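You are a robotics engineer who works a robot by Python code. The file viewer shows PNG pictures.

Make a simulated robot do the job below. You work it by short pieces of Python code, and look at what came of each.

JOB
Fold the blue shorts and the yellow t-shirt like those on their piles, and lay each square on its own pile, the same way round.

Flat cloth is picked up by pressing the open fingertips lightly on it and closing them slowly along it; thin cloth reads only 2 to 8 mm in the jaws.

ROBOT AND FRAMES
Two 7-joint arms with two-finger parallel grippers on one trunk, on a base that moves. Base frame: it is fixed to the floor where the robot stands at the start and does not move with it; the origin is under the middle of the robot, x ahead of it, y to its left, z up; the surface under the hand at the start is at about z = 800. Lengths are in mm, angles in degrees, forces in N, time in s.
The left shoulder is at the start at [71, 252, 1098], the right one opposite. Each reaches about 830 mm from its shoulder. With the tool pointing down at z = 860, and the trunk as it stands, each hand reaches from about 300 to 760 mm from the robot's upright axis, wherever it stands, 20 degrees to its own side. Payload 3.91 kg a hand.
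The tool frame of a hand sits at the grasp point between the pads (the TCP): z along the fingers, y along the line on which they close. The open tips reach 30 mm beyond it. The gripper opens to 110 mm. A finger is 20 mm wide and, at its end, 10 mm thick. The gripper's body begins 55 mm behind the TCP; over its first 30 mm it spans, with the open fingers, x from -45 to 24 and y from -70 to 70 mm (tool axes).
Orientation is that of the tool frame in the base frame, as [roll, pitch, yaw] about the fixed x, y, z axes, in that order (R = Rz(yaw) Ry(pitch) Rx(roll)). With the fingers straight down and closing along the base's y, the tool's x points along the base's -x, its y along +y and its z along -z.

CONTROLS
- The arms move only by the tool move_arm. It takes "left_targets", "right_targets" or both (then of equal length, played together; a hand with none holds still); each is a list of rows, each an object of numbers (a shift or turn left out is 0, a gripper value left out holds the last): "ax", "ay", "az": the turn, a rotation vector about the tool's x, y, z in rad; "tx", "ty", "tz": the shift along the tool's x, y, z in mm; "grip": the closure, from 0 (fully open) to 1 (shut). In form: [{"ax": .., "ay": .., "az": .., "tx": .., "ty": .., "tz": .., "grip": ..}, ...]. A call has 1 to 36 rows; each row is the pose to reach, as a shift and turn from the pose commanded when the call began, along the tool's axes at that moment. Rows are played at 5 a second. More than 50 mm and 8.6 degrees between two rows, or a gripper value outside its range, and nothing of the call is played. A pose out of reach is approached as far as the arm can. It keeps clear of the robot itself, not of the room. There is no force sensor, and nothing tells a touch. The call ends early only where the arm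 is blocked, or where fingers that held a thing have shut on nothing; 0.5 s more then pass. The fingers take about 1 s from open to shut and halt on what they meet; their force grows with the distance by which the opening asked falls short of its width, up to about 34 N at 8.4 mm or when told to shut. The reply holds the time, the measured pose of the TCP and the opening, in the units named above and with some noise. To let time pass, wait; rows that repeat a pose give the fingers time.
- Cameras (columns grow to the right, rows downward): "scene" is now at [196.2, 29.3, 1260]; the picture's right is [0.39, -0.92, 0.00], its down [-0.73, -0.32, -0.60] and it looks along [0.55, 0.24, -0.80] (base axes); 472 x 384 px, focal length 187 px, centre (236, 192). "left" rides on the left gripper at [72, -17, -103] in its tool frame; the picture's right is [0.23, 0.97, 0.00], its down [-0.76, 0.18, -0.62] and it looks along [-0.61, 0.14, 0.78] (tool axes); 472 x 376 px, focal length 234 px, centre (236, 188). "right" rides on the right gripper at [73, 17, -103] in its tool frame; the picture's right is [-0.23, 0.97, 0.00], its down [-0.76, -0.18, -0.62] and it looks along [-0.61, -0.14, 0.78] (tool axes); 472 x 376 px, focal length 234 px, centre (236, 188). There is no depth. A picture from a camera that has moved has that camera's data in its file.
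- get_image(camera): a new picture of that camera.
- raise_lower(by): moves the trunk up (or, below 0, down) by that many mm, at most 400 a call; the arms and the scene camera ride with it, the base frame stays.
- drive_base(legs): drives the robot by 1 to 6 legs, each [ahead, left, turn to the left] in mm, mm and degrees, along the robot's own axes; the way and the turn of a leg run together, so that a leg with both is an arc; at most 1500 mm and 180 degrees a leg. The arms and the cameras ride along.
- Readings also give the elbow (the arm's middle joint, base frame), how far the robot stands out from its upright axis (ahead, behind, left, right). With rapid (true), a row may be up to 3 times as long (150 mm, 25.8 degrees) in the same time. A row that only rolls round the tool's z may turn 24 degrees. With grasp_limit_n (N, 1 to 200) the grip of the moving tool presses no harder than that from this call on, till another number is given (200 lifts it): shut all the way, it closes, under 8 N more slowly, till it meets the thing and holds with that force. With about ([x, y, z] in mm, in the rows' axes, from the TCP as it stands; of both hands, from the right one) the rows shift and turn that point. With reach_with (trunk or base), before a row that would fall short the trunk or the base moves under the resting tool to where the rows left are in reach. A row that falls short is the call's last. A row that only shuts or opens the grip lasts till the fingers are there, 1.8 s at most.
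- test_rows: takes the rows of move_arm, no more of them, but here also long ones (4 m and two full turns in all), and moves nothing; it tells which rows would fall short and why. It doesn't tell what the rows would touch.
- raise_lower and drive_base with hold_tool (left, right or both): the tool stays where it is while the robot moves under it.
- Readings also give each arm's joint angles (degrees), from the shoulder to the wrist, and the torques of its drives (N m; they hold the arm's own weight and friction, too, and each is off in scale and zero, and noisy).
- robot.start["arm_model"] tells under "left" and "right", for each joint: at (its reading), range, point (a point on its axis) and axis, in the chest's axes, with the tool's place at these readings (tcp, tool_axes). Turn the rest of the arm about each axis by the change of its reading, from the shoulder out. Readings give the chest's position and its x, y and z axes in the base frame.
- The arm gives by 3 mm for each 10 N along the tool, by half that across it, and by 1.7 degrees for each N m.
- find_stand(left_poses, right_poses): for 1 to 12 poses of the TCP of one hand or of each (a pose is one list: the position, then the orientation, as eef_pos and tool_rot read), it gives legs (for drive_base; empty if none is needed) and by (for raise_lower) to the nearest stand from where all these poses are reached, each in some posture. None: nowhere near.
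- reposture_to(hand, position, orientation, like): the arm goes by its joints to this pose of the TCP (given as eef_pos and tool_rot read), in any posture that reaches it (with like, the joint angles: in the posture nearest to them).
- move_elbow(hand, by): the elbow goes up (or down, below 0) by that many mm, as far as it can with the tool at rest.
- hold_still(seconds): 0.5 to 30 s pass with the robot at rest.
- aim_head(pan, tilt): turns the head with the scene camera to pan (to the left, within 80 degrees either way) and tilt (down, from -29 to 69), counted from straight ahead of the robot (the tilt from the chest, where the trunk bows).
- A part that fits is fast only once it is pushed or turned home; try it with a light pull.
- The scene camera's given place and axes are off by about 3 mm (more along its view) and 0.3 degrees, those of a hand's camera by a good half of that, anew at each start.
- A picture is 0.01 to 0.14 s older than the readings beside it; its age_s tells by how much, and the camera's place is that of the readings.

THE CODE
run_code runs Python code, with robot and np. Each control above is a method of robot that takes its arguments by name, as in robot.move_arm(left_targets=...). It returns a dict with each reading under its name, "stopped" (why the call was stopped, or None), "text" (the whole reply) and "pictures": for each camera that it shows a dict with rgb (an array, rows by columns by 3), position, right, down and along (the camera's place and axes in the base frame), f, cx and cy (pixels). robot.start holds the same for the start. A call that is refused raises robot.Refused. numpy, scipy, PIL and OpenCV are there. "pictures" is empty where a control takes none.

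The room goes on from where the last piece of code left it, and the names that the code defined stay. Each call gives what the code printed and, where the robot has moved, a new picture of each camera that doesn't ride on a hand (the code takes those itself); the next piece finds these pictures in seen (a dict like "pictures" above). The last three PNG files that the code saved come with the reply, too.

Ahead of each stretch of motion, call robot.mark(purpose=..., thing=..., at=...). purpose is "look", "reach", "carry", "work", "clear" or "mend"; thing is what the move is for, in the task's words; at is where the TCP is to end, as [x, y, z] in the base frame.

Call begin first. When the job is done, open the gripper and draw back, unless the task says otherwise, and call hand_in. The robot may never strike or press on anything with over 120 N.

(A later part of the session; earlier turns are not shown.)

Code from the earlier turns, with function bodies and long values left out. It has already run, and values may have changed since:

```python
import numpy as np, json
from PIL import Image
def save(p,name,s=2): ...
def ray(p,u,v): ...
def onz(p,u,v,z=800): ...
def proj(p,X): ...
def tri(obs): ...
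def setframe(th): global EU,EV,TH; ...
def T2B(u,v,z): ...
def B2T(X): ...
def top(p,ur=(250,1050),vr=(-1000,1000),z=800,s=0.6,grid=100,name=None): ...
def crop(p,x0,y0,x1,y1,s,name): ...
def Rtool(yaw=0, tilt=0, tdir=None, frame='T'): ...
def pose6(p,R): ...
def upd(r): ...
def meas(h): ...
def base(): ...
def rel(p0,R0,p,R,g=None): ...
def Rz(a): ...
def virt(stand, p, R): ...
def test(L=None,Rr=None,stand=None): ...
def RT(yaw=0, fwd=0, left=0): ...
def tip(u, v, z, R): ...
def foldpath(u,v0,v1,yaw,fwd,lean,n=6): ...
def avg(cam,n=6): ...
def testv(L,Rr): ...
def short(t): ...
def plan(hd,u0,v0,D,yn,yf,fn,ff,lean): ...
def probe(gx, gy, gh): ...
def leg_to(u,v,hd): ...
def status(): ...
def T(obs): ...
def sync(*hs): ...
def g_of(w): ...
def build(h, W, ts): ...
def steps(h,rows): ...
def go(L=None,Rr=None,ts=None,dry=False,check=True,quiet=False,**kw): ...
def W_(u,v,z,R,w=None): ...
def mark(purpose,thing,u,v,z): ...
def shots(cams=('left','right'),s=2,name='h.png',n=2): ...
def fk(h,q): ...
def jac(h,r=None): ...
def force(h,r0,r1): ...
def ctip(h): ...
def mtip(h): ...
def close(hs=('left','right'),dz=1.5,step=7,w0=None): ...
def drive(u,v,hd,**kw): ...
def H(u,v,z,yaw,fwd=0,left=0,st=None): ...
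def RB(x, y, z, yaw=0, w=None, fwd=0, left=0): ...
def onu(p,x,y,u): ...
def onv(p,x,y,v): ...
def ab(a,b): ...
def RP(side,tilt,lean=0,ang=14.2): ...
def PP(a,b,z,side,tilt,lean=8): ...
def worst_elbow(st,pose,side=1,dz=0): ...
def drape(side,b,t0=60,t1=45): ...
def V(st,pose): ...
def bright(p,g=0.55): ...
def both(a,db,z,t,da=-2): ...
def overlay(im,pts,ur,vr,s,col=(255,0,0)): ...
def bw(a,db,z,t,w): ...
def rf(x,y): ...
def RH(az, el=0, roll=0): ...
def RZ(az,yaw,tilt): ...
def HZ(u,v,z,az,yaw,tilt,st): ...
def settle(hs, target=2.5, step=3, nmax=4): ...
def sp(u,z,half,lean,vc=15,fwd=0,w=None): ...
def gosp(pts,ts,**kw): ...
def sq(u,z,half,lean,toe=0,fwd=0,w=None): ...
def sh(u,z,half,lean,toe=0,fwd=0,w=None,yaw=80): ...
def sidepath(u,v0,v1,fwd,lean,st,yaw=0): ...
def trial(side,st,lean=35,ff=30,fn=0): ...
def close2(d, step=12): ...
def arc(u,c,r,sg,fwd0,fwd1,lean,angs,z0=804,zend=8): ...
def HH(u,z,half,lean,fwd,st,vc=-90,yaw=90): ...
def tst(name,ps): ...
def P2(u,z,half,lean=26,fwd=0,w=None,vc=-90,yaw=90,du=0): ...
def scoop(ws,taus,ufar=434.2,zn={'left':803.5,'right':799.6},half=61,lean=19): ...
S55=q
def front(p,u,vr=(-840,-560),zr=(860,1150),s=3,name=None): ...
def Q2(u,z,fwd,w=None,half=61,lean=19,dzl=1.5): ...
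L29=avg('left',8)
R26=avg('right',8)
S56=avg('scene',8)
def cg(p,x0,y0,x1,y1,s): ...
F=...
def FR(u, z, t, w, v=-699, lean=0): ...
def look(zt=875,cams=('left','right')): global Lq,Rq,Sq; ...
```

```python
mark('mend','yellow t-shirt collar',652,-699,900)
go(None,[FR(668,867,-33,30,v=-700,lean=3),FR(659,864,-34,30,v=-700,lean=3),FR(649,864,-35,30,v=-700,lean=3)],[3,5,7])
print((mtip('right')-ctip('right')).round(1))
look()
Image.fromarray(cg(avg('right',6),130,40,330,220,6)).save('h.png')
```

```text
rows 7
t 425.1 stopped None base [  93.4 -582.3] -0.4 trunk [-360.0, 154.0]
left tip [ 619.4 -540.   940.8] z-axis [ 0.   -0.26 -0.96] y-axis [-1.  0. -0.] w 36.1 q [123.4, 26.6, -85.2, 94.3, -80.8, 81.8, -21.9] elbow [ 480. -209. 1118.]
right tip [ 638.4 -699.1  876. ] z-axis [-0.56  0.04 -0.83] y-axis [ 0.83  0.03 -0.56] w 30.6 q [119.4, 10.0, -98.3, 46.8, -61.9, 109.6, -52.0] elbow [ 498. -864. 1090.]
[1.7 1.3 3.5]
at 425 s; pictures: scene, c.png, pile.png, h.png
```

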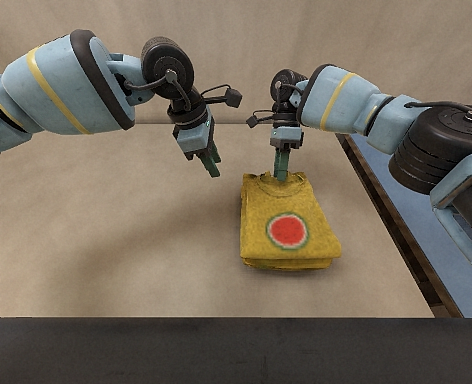

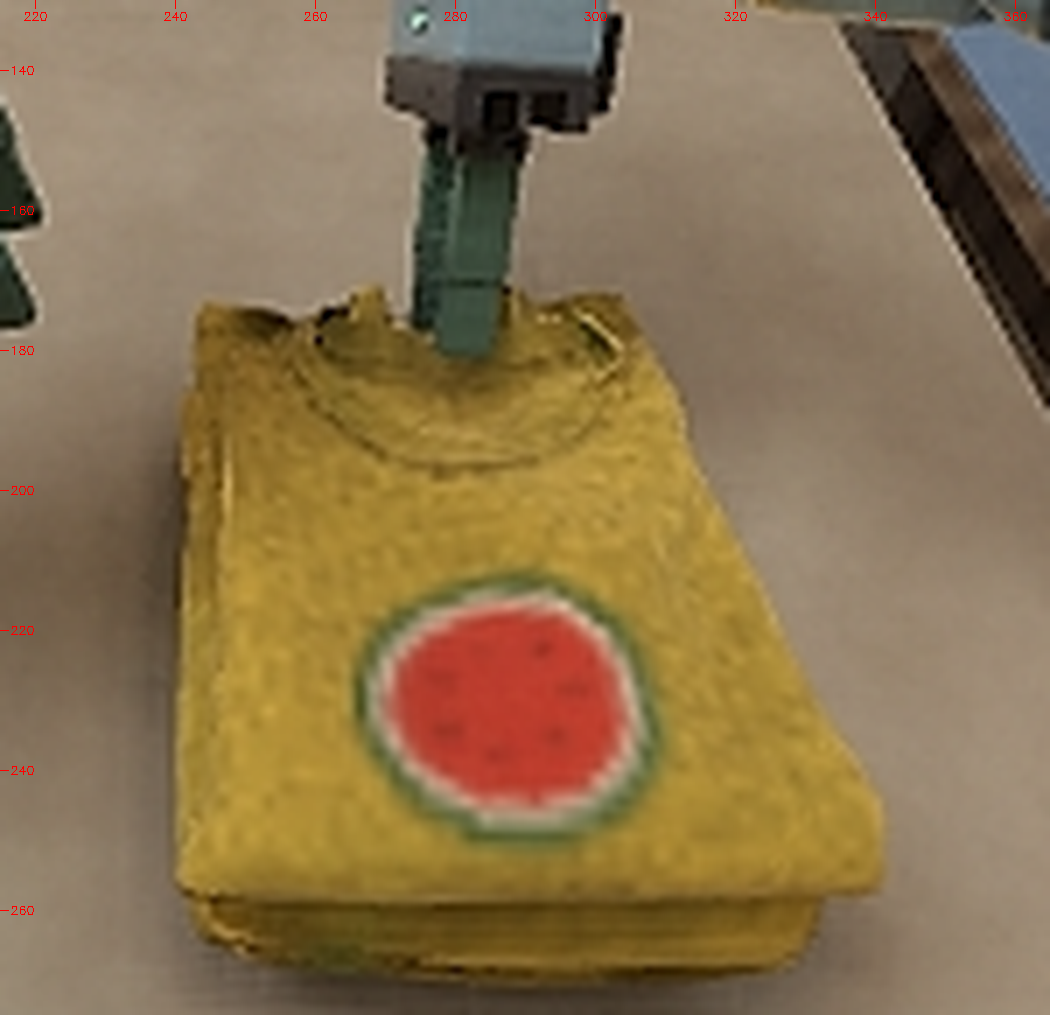

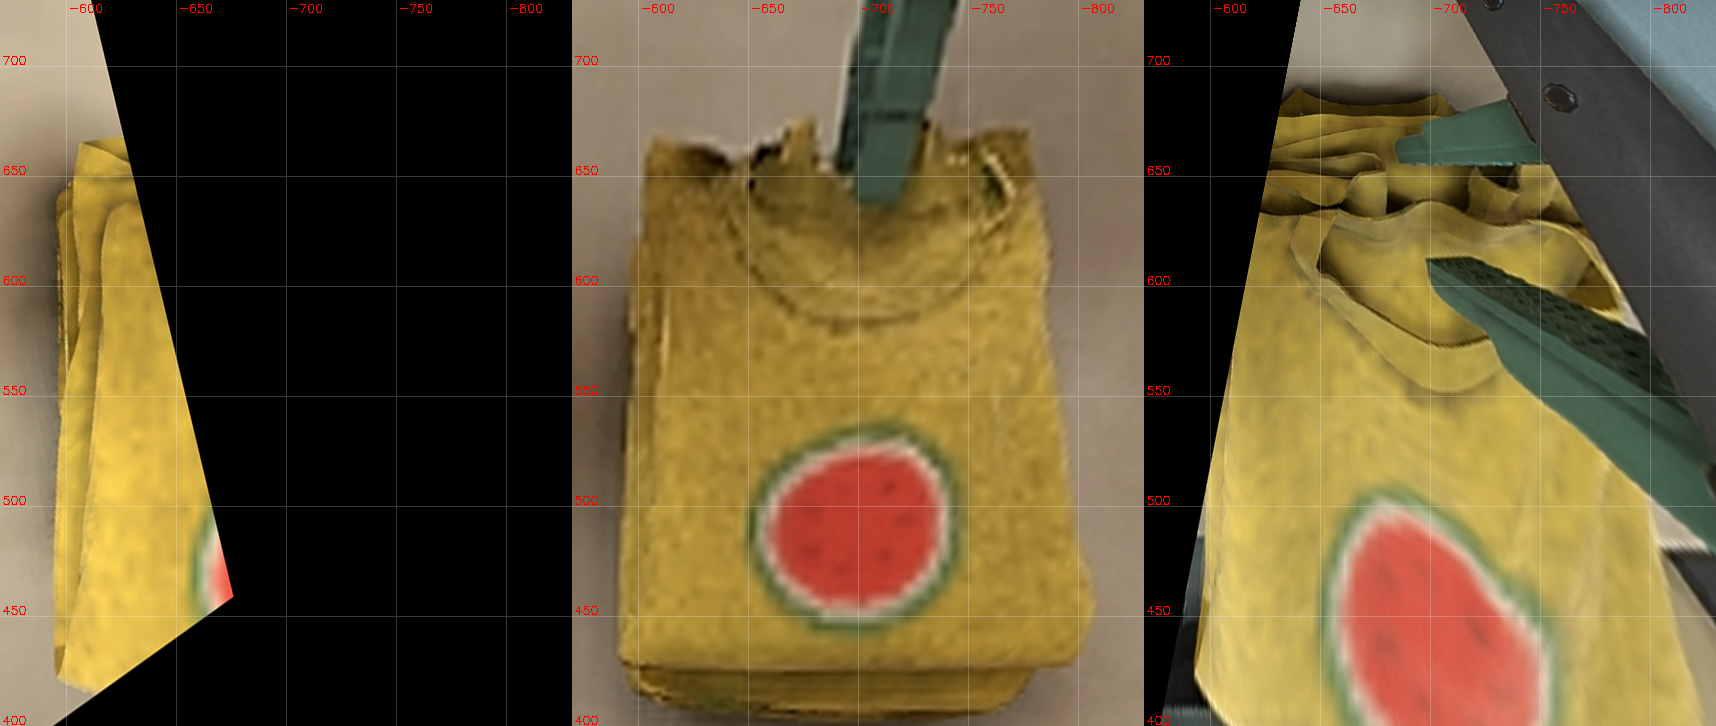

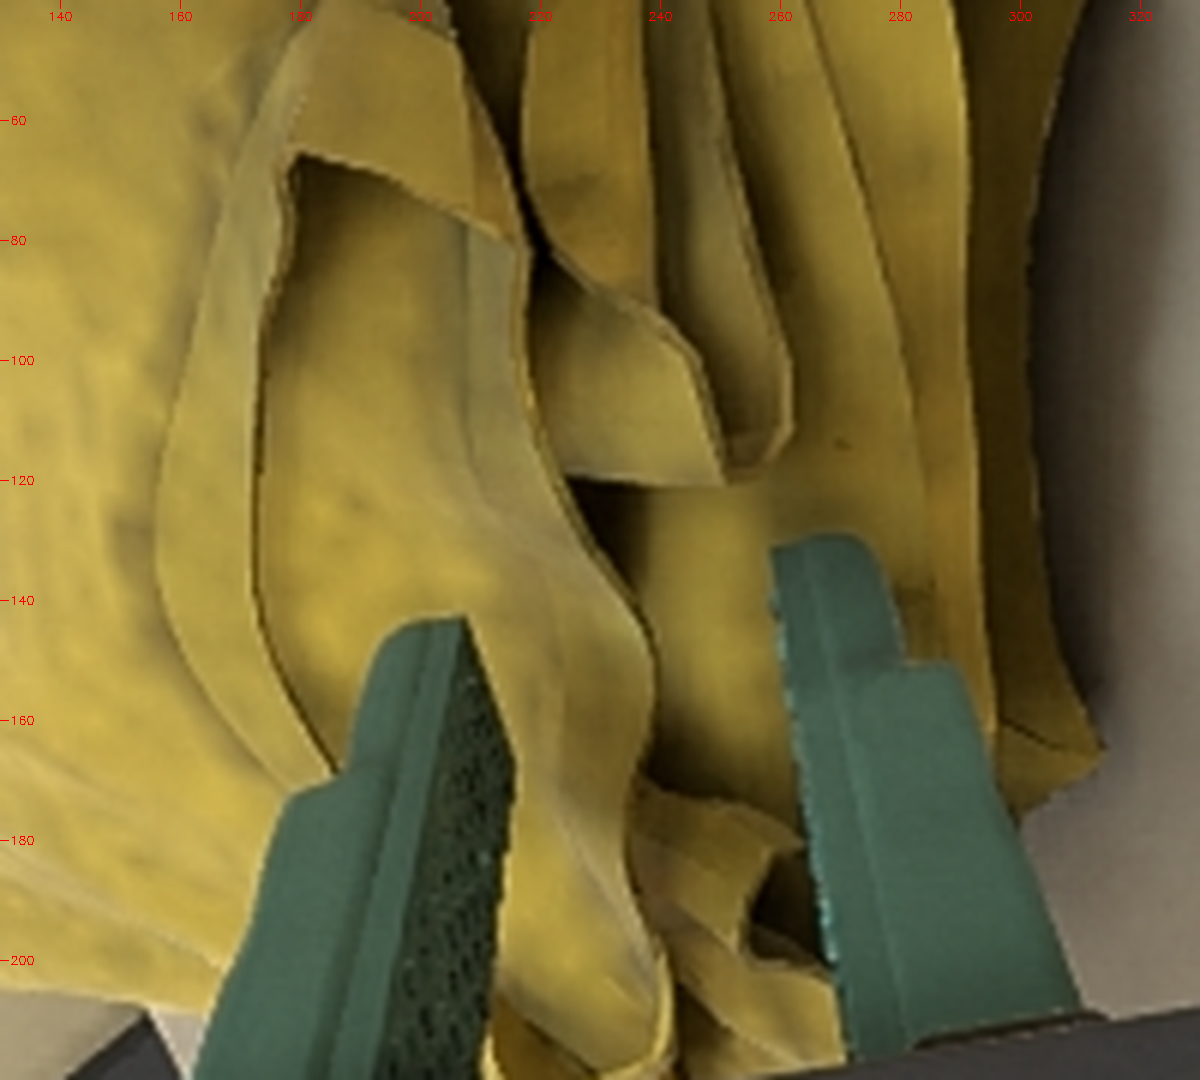

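```python
Rs=dict(Rq); Rs['position']=np.array(Rq['position'])+T2B(21,0,0)
print('dip',T([(R26,193,72),(Rs,239.5,148)]))
print('flapR top',T([(R26,212,75),(Rs,258,182)]))
print('flapL top',T([(L29,263,68),(Rs,251,121)]))
print('collar front edge',T([(R26,120,60),(Rs,172,135)]))
print('pad edge',B2T(meas('right')[0]+30*meas('right')[1][:,2]+15.3*meas('right')[1][:,1]))
a=[top(x,(380,500),(-830,-570),z=830,s=3,grid=20) for x in (S55,S56,Sq)]
Image.fromarray(np.vstack(a)).save('pile.png')
```

```text
dip (array([ 651.5, -708.6,  860.4]), [array([-3.3, -1.2]), array([3.5, 1.1])])
flapR top (array([ 675.9, -717.4,  881.9]), [array([-0.8, -0.2]), array([0.8, 0.2])])
flapL top (array([ 672.7, -681.6,  873.7]), [array([0.6, 1.3]), array([1.2, 1.3])])
collar front edge (array([ 603.4, -693.1,  878.8]), [array([-1.4, -0.7]), array([1.3, 0.4])])
pad edge [ 651.02238452 -698.71355298  867.43218623]
at 425 s; pictures: pile.png
```

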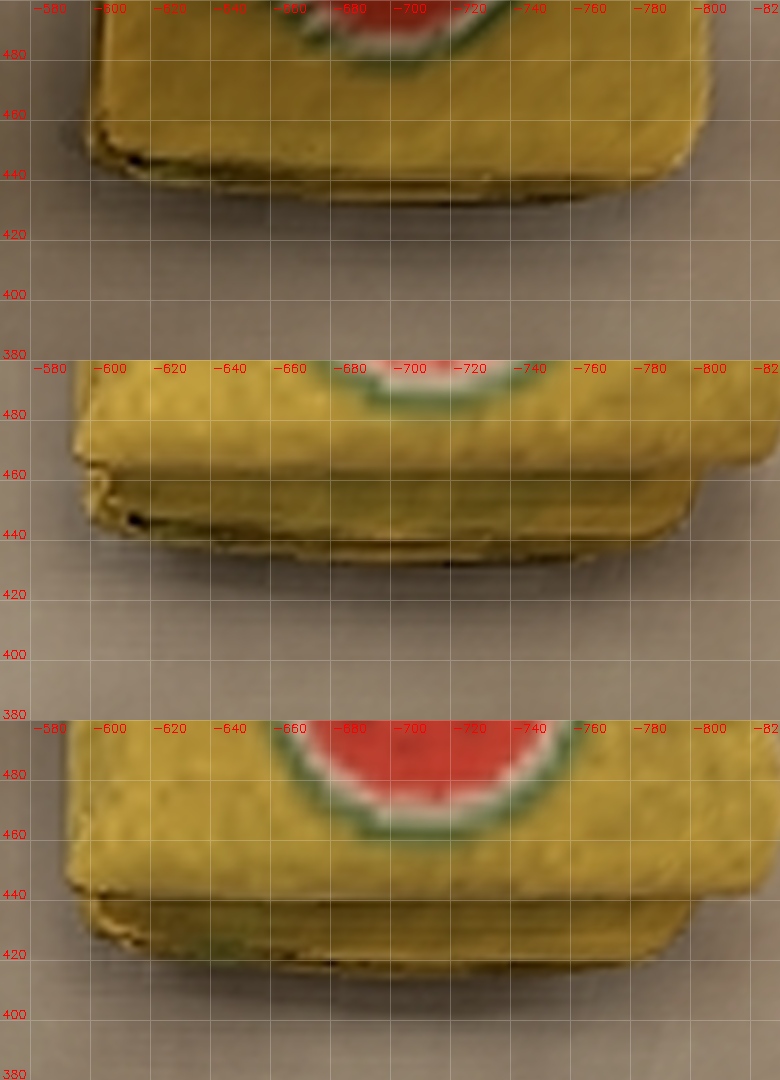

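```python
mark('mend','t-shirt pile',672,-699,900)
go(None,[FR(659,864.3,-34,30,v=-700,lean=3),FR(671,864.5,-33,30,v=-700,lean=3),FR(671,873,-28,30,v=-700,lean=3)],[2,4,6],quiet=True)
mark('mend','yellow t-shirt collar',650,-699,900)
go(None,[FR(664,870,-16,32,v=-701,lean=2),FR(660,867,-12,32,v=-701,lean=2)],[3,5])
print((mtip('right')-ctip('right')).round(1))
look()
Image.fromarray(cg(avg('right',6),130,40,330,220,6)).save('h.png')
```

```text
rows 5
t 429.0 stopped None base [  93.4 -582.3] -0.4 trunk [-360.0, 154.0]
left tip [ 619.7 -539.9  940.8] z-axis [ 0.   -0.26 -0.96] y-axis [-1.  0. -0.] w 36.1 q [123.5, 26.6, -85.2, 94.4, -80.8, 81.8, -21.8] elbow [ 480. -208. 1118.]
right tip [ 643.1 -699.8  870.8] z-axis [-0.21  0.03 -0.98] y-axis [ 0.98  0.01 -0.21] w 30.8 q [125.4, 22.3, -100.9, 76.9, -72.2, 88.4, -37.6] elbow [ 483. -934. 1121.]
[-1.3  1.3  0.5]
at 429 s; pictures: scene, c.png, pile.png, h.png
```

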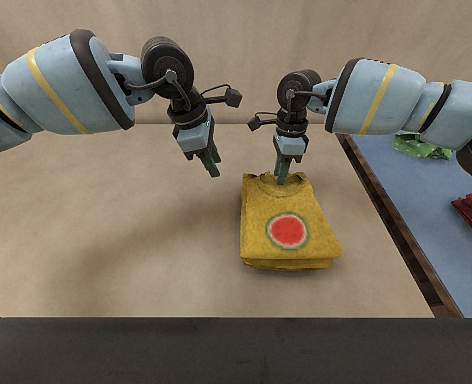

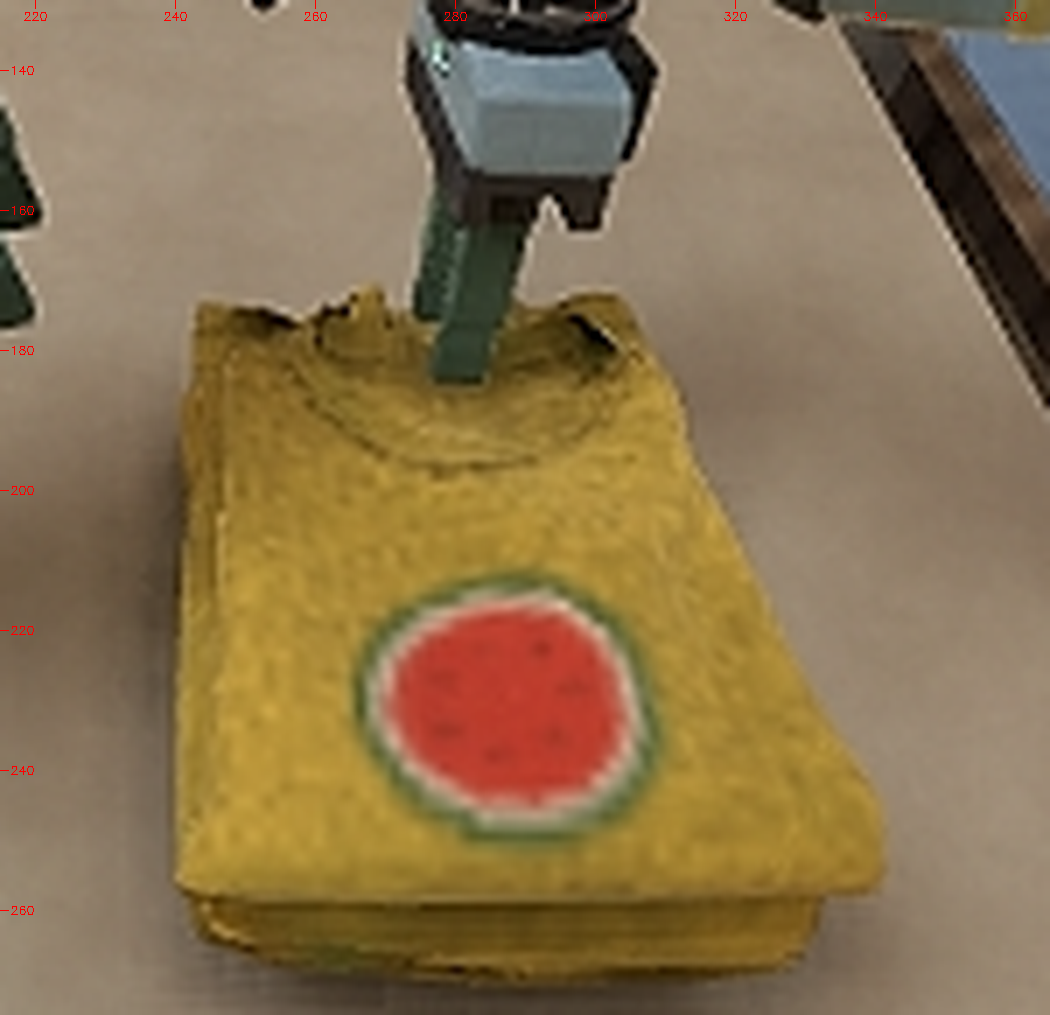

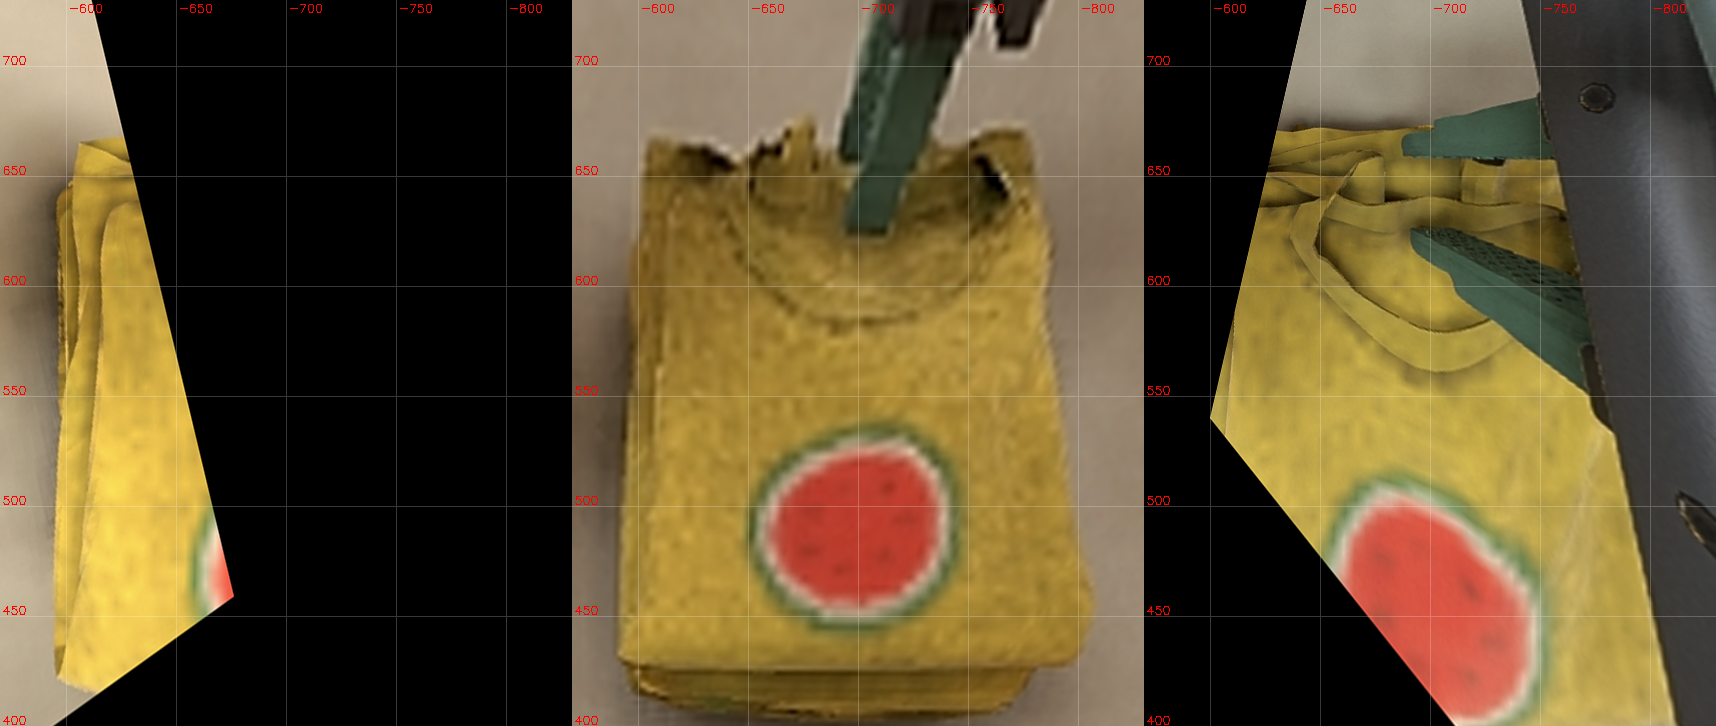

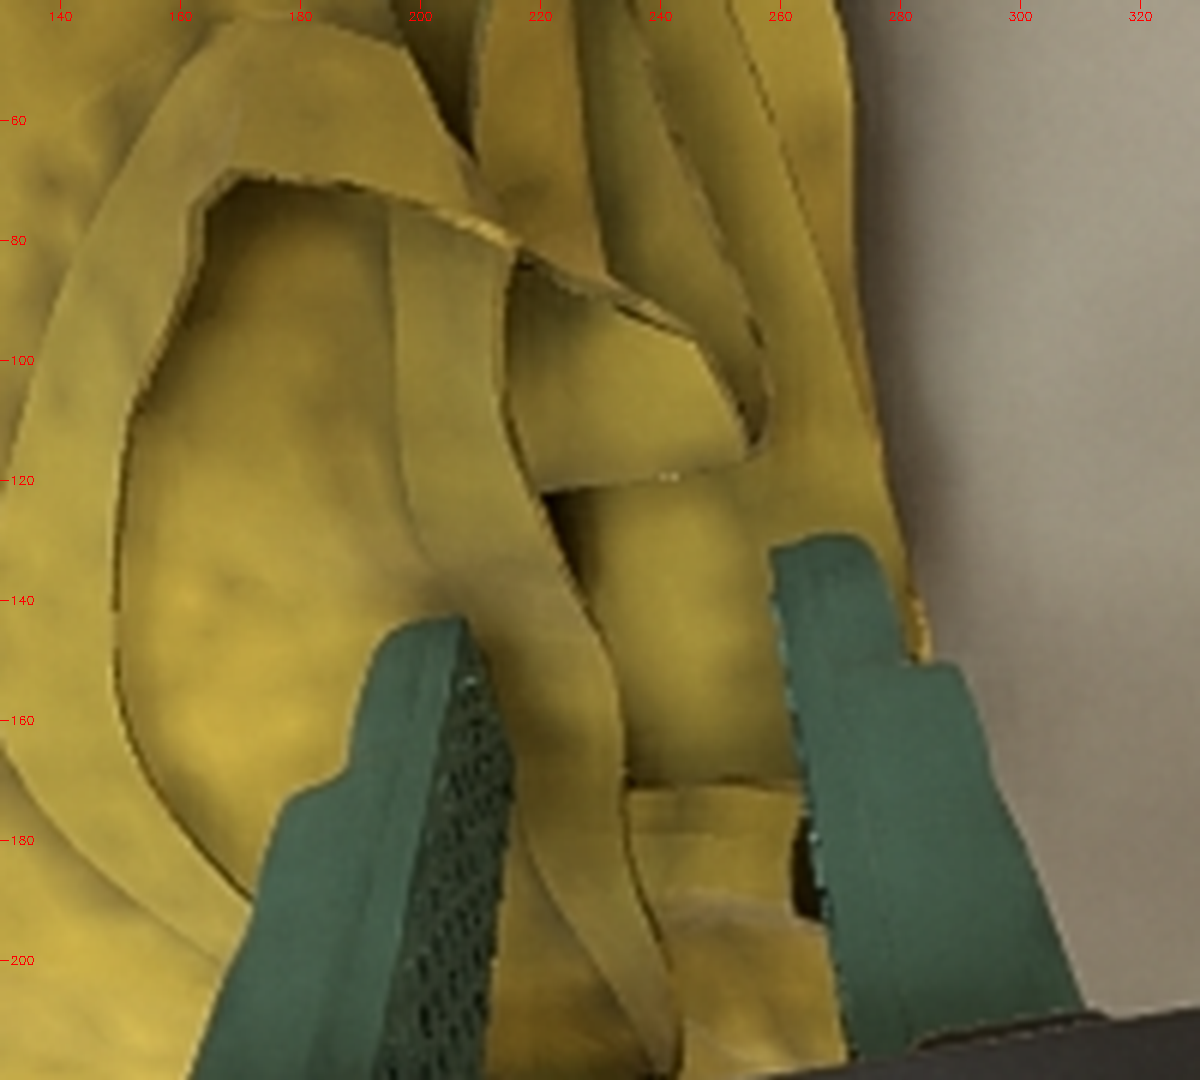

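```python
mark('mend','yellow t-shirt collar',644,-699,898)
go(None,[FR(651,871,-11,28,v=-701,lean=2),FR(644,867,-8,28,v=-701,lean=2),FR(644,866.5,-7,21,v=-701,lean=2),FR(644,866.5,-7,14,v=-701,lean=2),FR(644,866.5,-7,7,v=-701,lean=2),FR(644,867,-7,0,v=-701,lean=2),FR(644,867.5,-7,0,v=-701,lean=2)],[2,4,5,6,7,8,9])
print((mtip('right')-ctip('right')).round(1))
look()
Image.fromarray(cg(avg('right',6),130,40,330,220,6)).save('h.png')
```

```text
rows 9
t 431.4 stopped None base [  93.4 -582.3] -0.4 trunk [-360.0, 154.0]
left tip [ 619.6 -539.9  940.8] z-axis [ 0.   -0.26 -0.96] y-axis [-1.  0. -0.] w 36.1 q [123.5, 26.6, -85.2, 94.4, -80.8, 81.8, -21.8] elbow [ 480. -208. 1118.]
right tip [ 640.9 -699.9  868. ] z-axis [-0.12  0.03 -0.99] y-axis [ 0.99  0.01 -0.12] w 2.1 q [126.2, 24.8, -101.2, 83.7, -76.6, 84.3, -33.6] elbow [ 478. -948. 1125.]
[-1.6  1.1  0.3]
at 431 s; pictures: scene, c.png, pile.png, h.png
```

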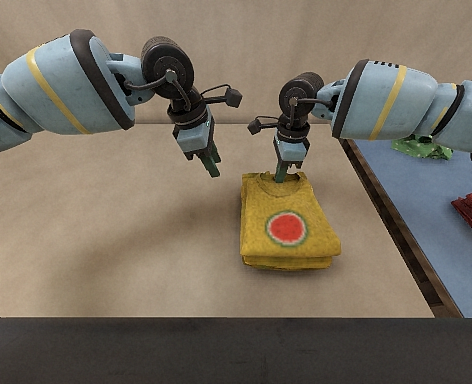

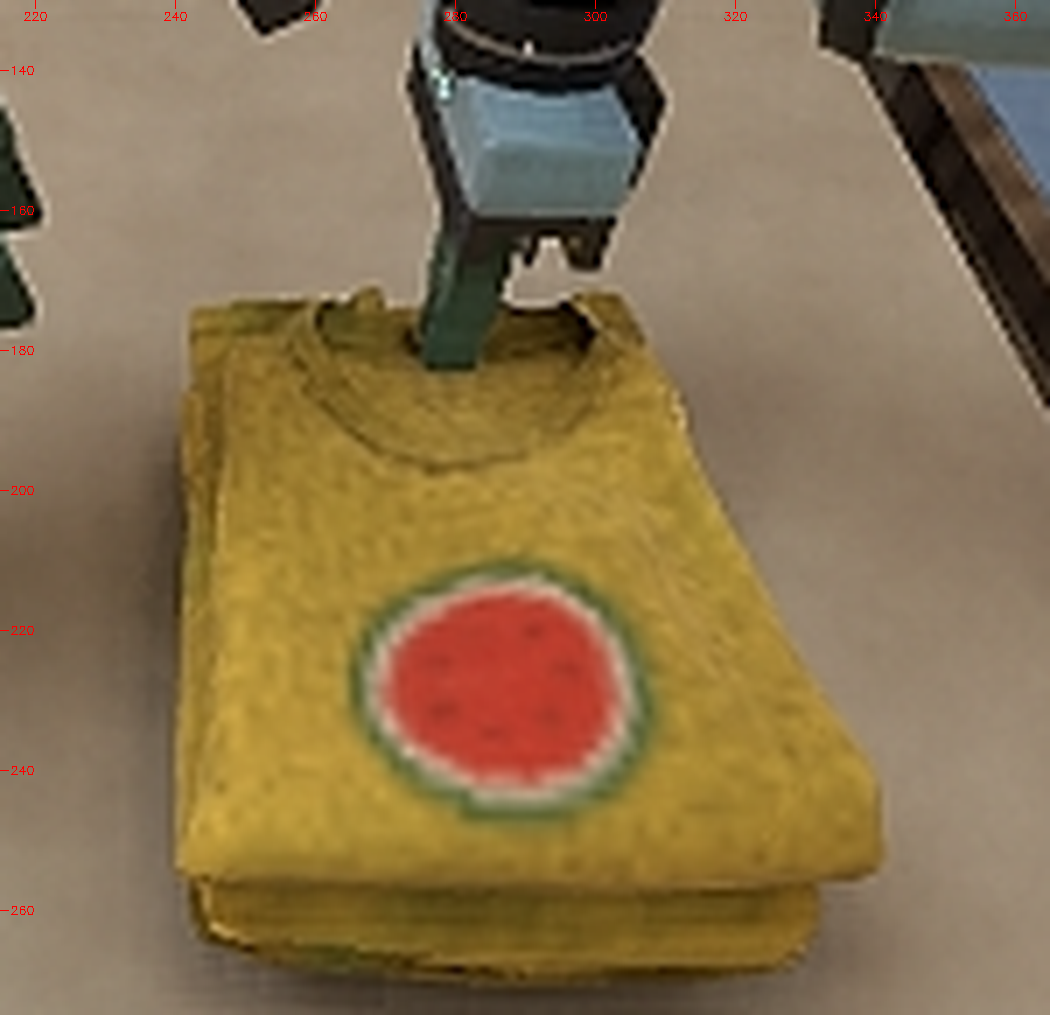

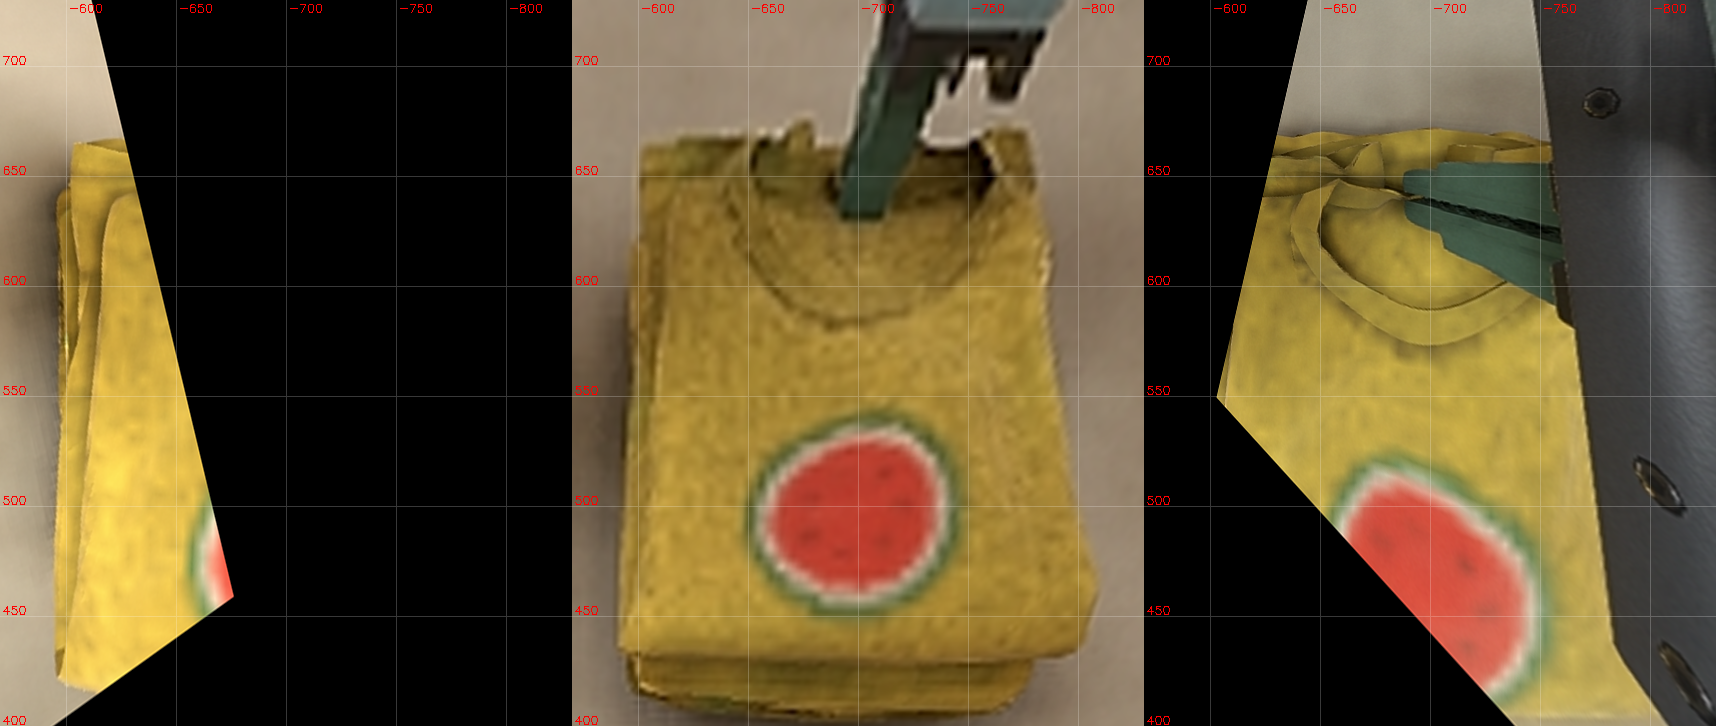

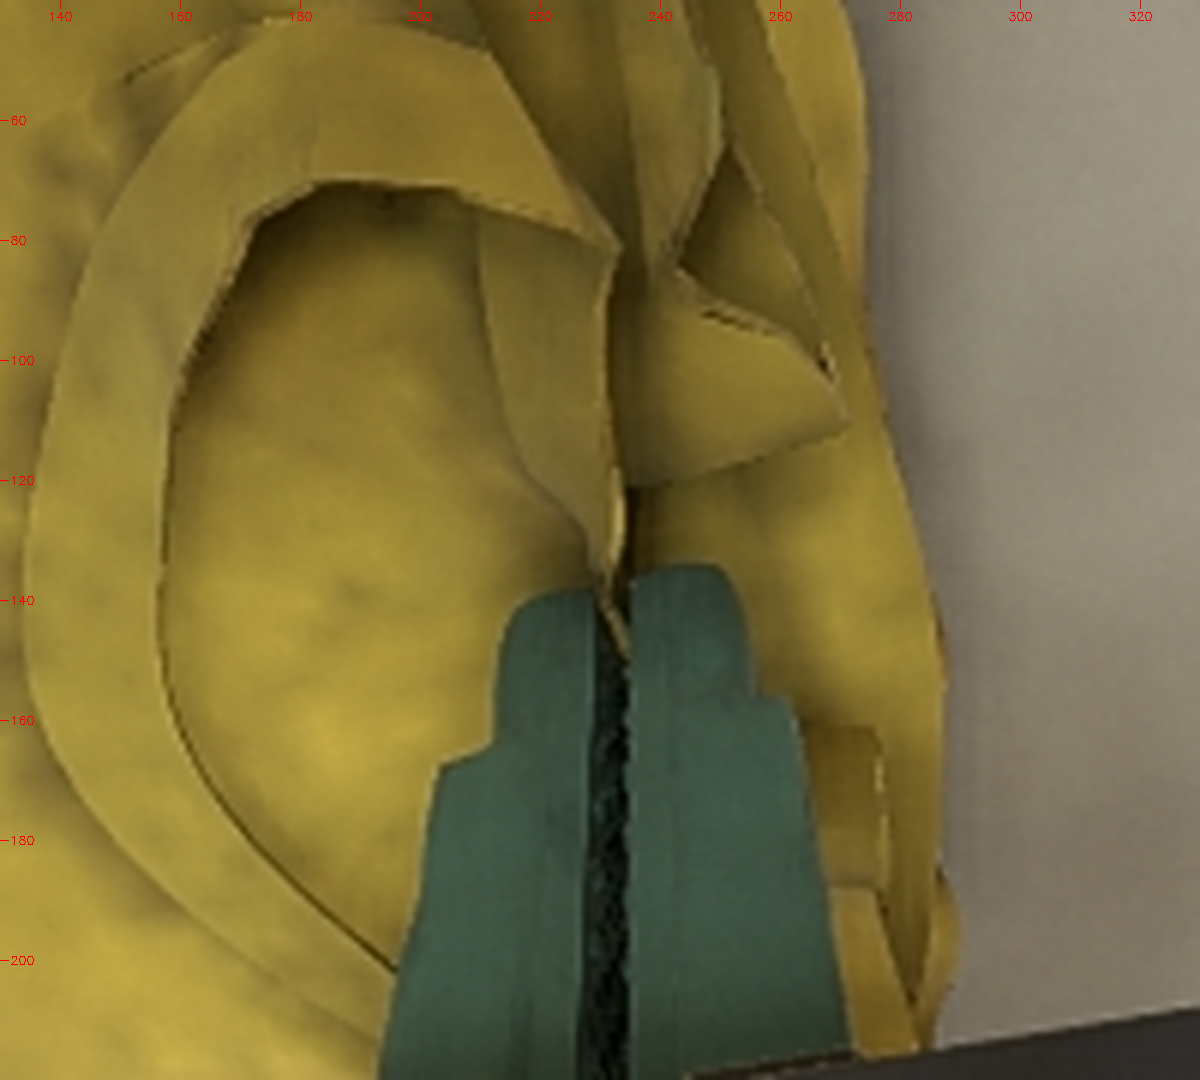

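```python
mark('mend','yellow t-shirt collar',668,-700,906)
go(None,[FR(646,880,-10,0,v=-701,lean=2),FR(656,886,-16,0,v=-701,lean=2),FR(666,879,-22,0,v=-701,lean=2)],[2,4,7])
look()
Image.fromarray(cg(avg('right',6),130,20,330,200,6)).save('h.png')
```

```text
rows 7
t 433.7 stopped None base [  93.4 -582.3] -0.4 trunk [-360.0, 154.0]
left tip [ 619.6 -539.9  940.8] z-axis [ 0.   -0.26 -0.96] y-axis [-1.  0. -0.] w 36.1 q [123.5, 26.6, -85.2, 94.4, -80.8, 81.8, -21.8] elbow [ 480. -208. 1118.]
right tip [ 663.6 -699.8  880.2] z-axis [-0.37  0.03 -0.93] y-axis [ 0.93  0.01 -0.37] w 2.1 q [123.0, 13.8, -99.4, 55.7, -66.7, 99.8, -48.6] elbow [ 496. -886. 1110.]
at 434 s; pictures: scene, c.png, pile.png, h.png
```

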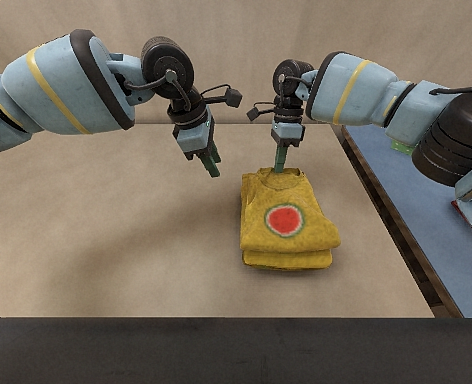

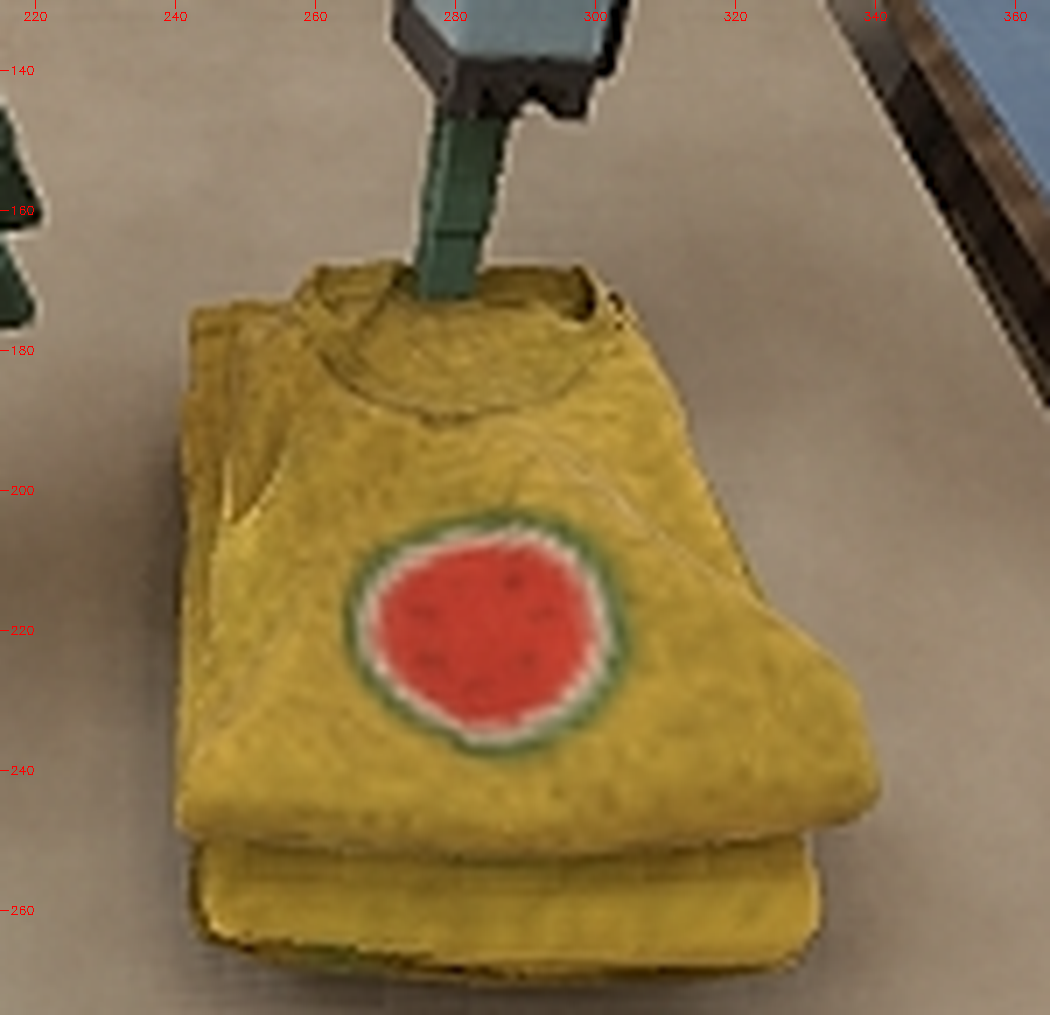

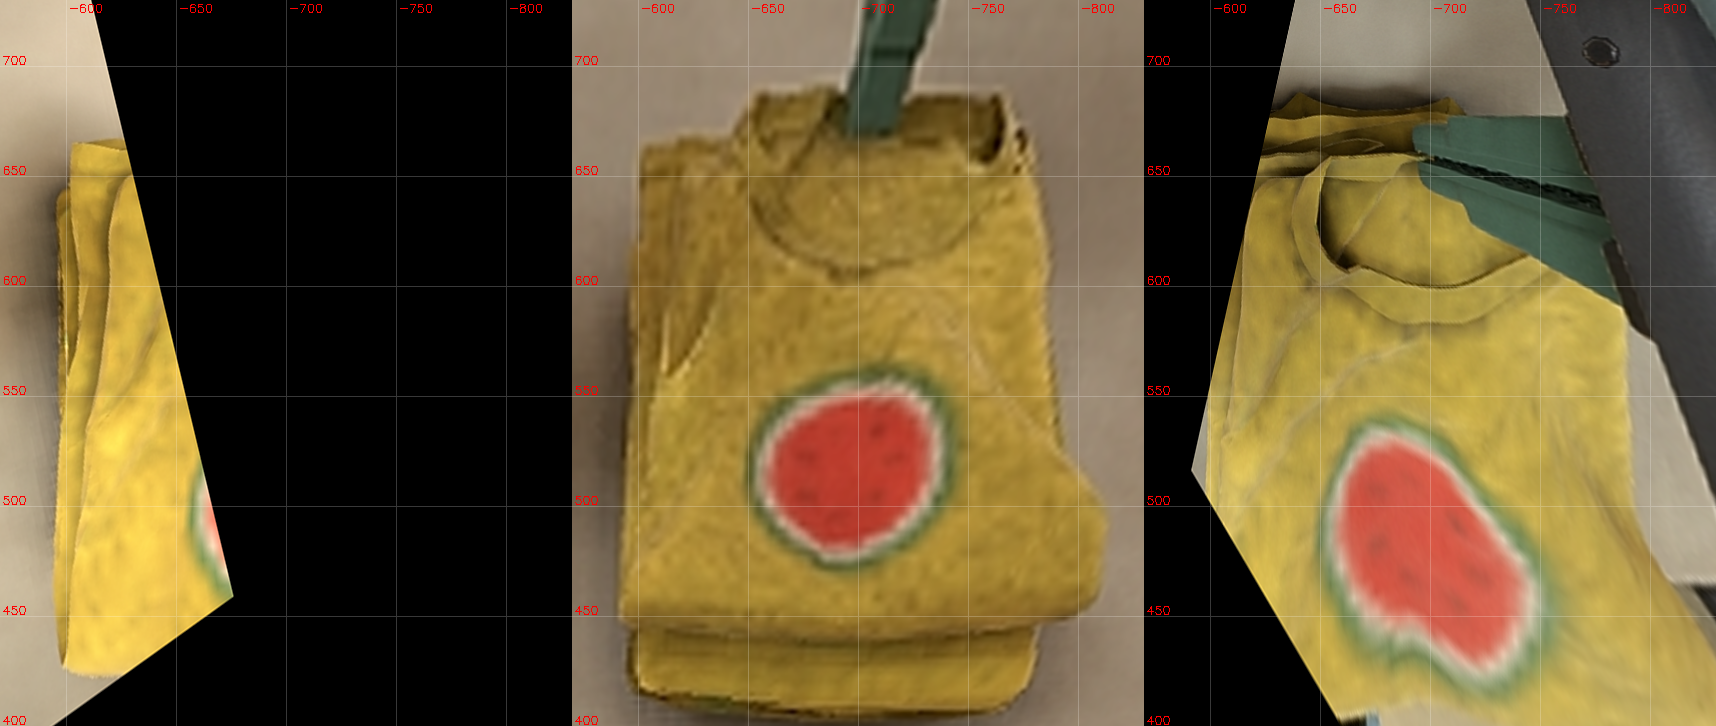

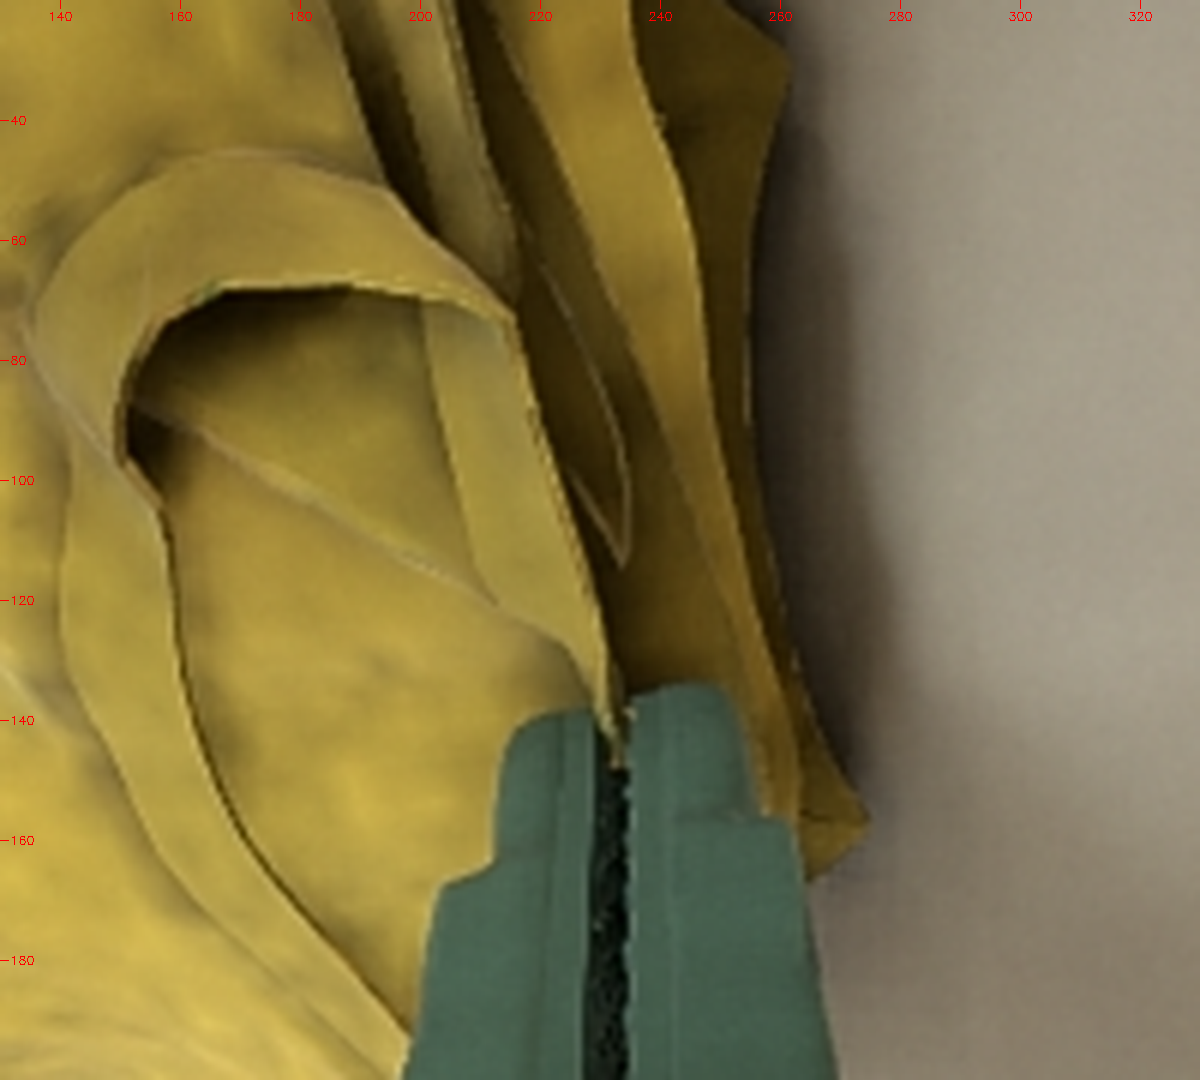

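```python
go(None,[FR(672,877,-24,0,v=-701,lean=2),FR(680,875,-24,14,v=-701,lean=2)],[2,4],quiet=True)
mark('clear','yellow t-shirt',660,-770,965)
go(None,[FR(698,880,-20,22,v=-702,lean=3),FR(700,912,-10,30,v=-730,lean=10),FR(670,935,0,36,v=-785,lean=16)],[3,6,10])
look()
```

```text
rows 10
t 438.0 stopped None base [  93.4 -582.3] -0.4 trunk [-360.0, 154.0]
left tip [ 619.6 -539.9  940.8] z-axis [ 0.   -0.26 -0.96] y-axis [-1.  0. -0.] w 36.1 q [123.3, 26.6, -85.3, 94.4, -80.9, 81.7, -21.9] elbow [ 479. -208. 1119.]
right tip [ 651.4 -783.3  936.1] z-axis [ 0.    0.28 -0.96] y-axis [ 1. -0.  0.] w 36.1 q [128.9, 44.6, -94.7, 92.0, -72.6, 79.7, -44.0] elbow [  419. -1047.  1136.]
at 438 s; pictures: scene, h.png, c.png, pile.png
```

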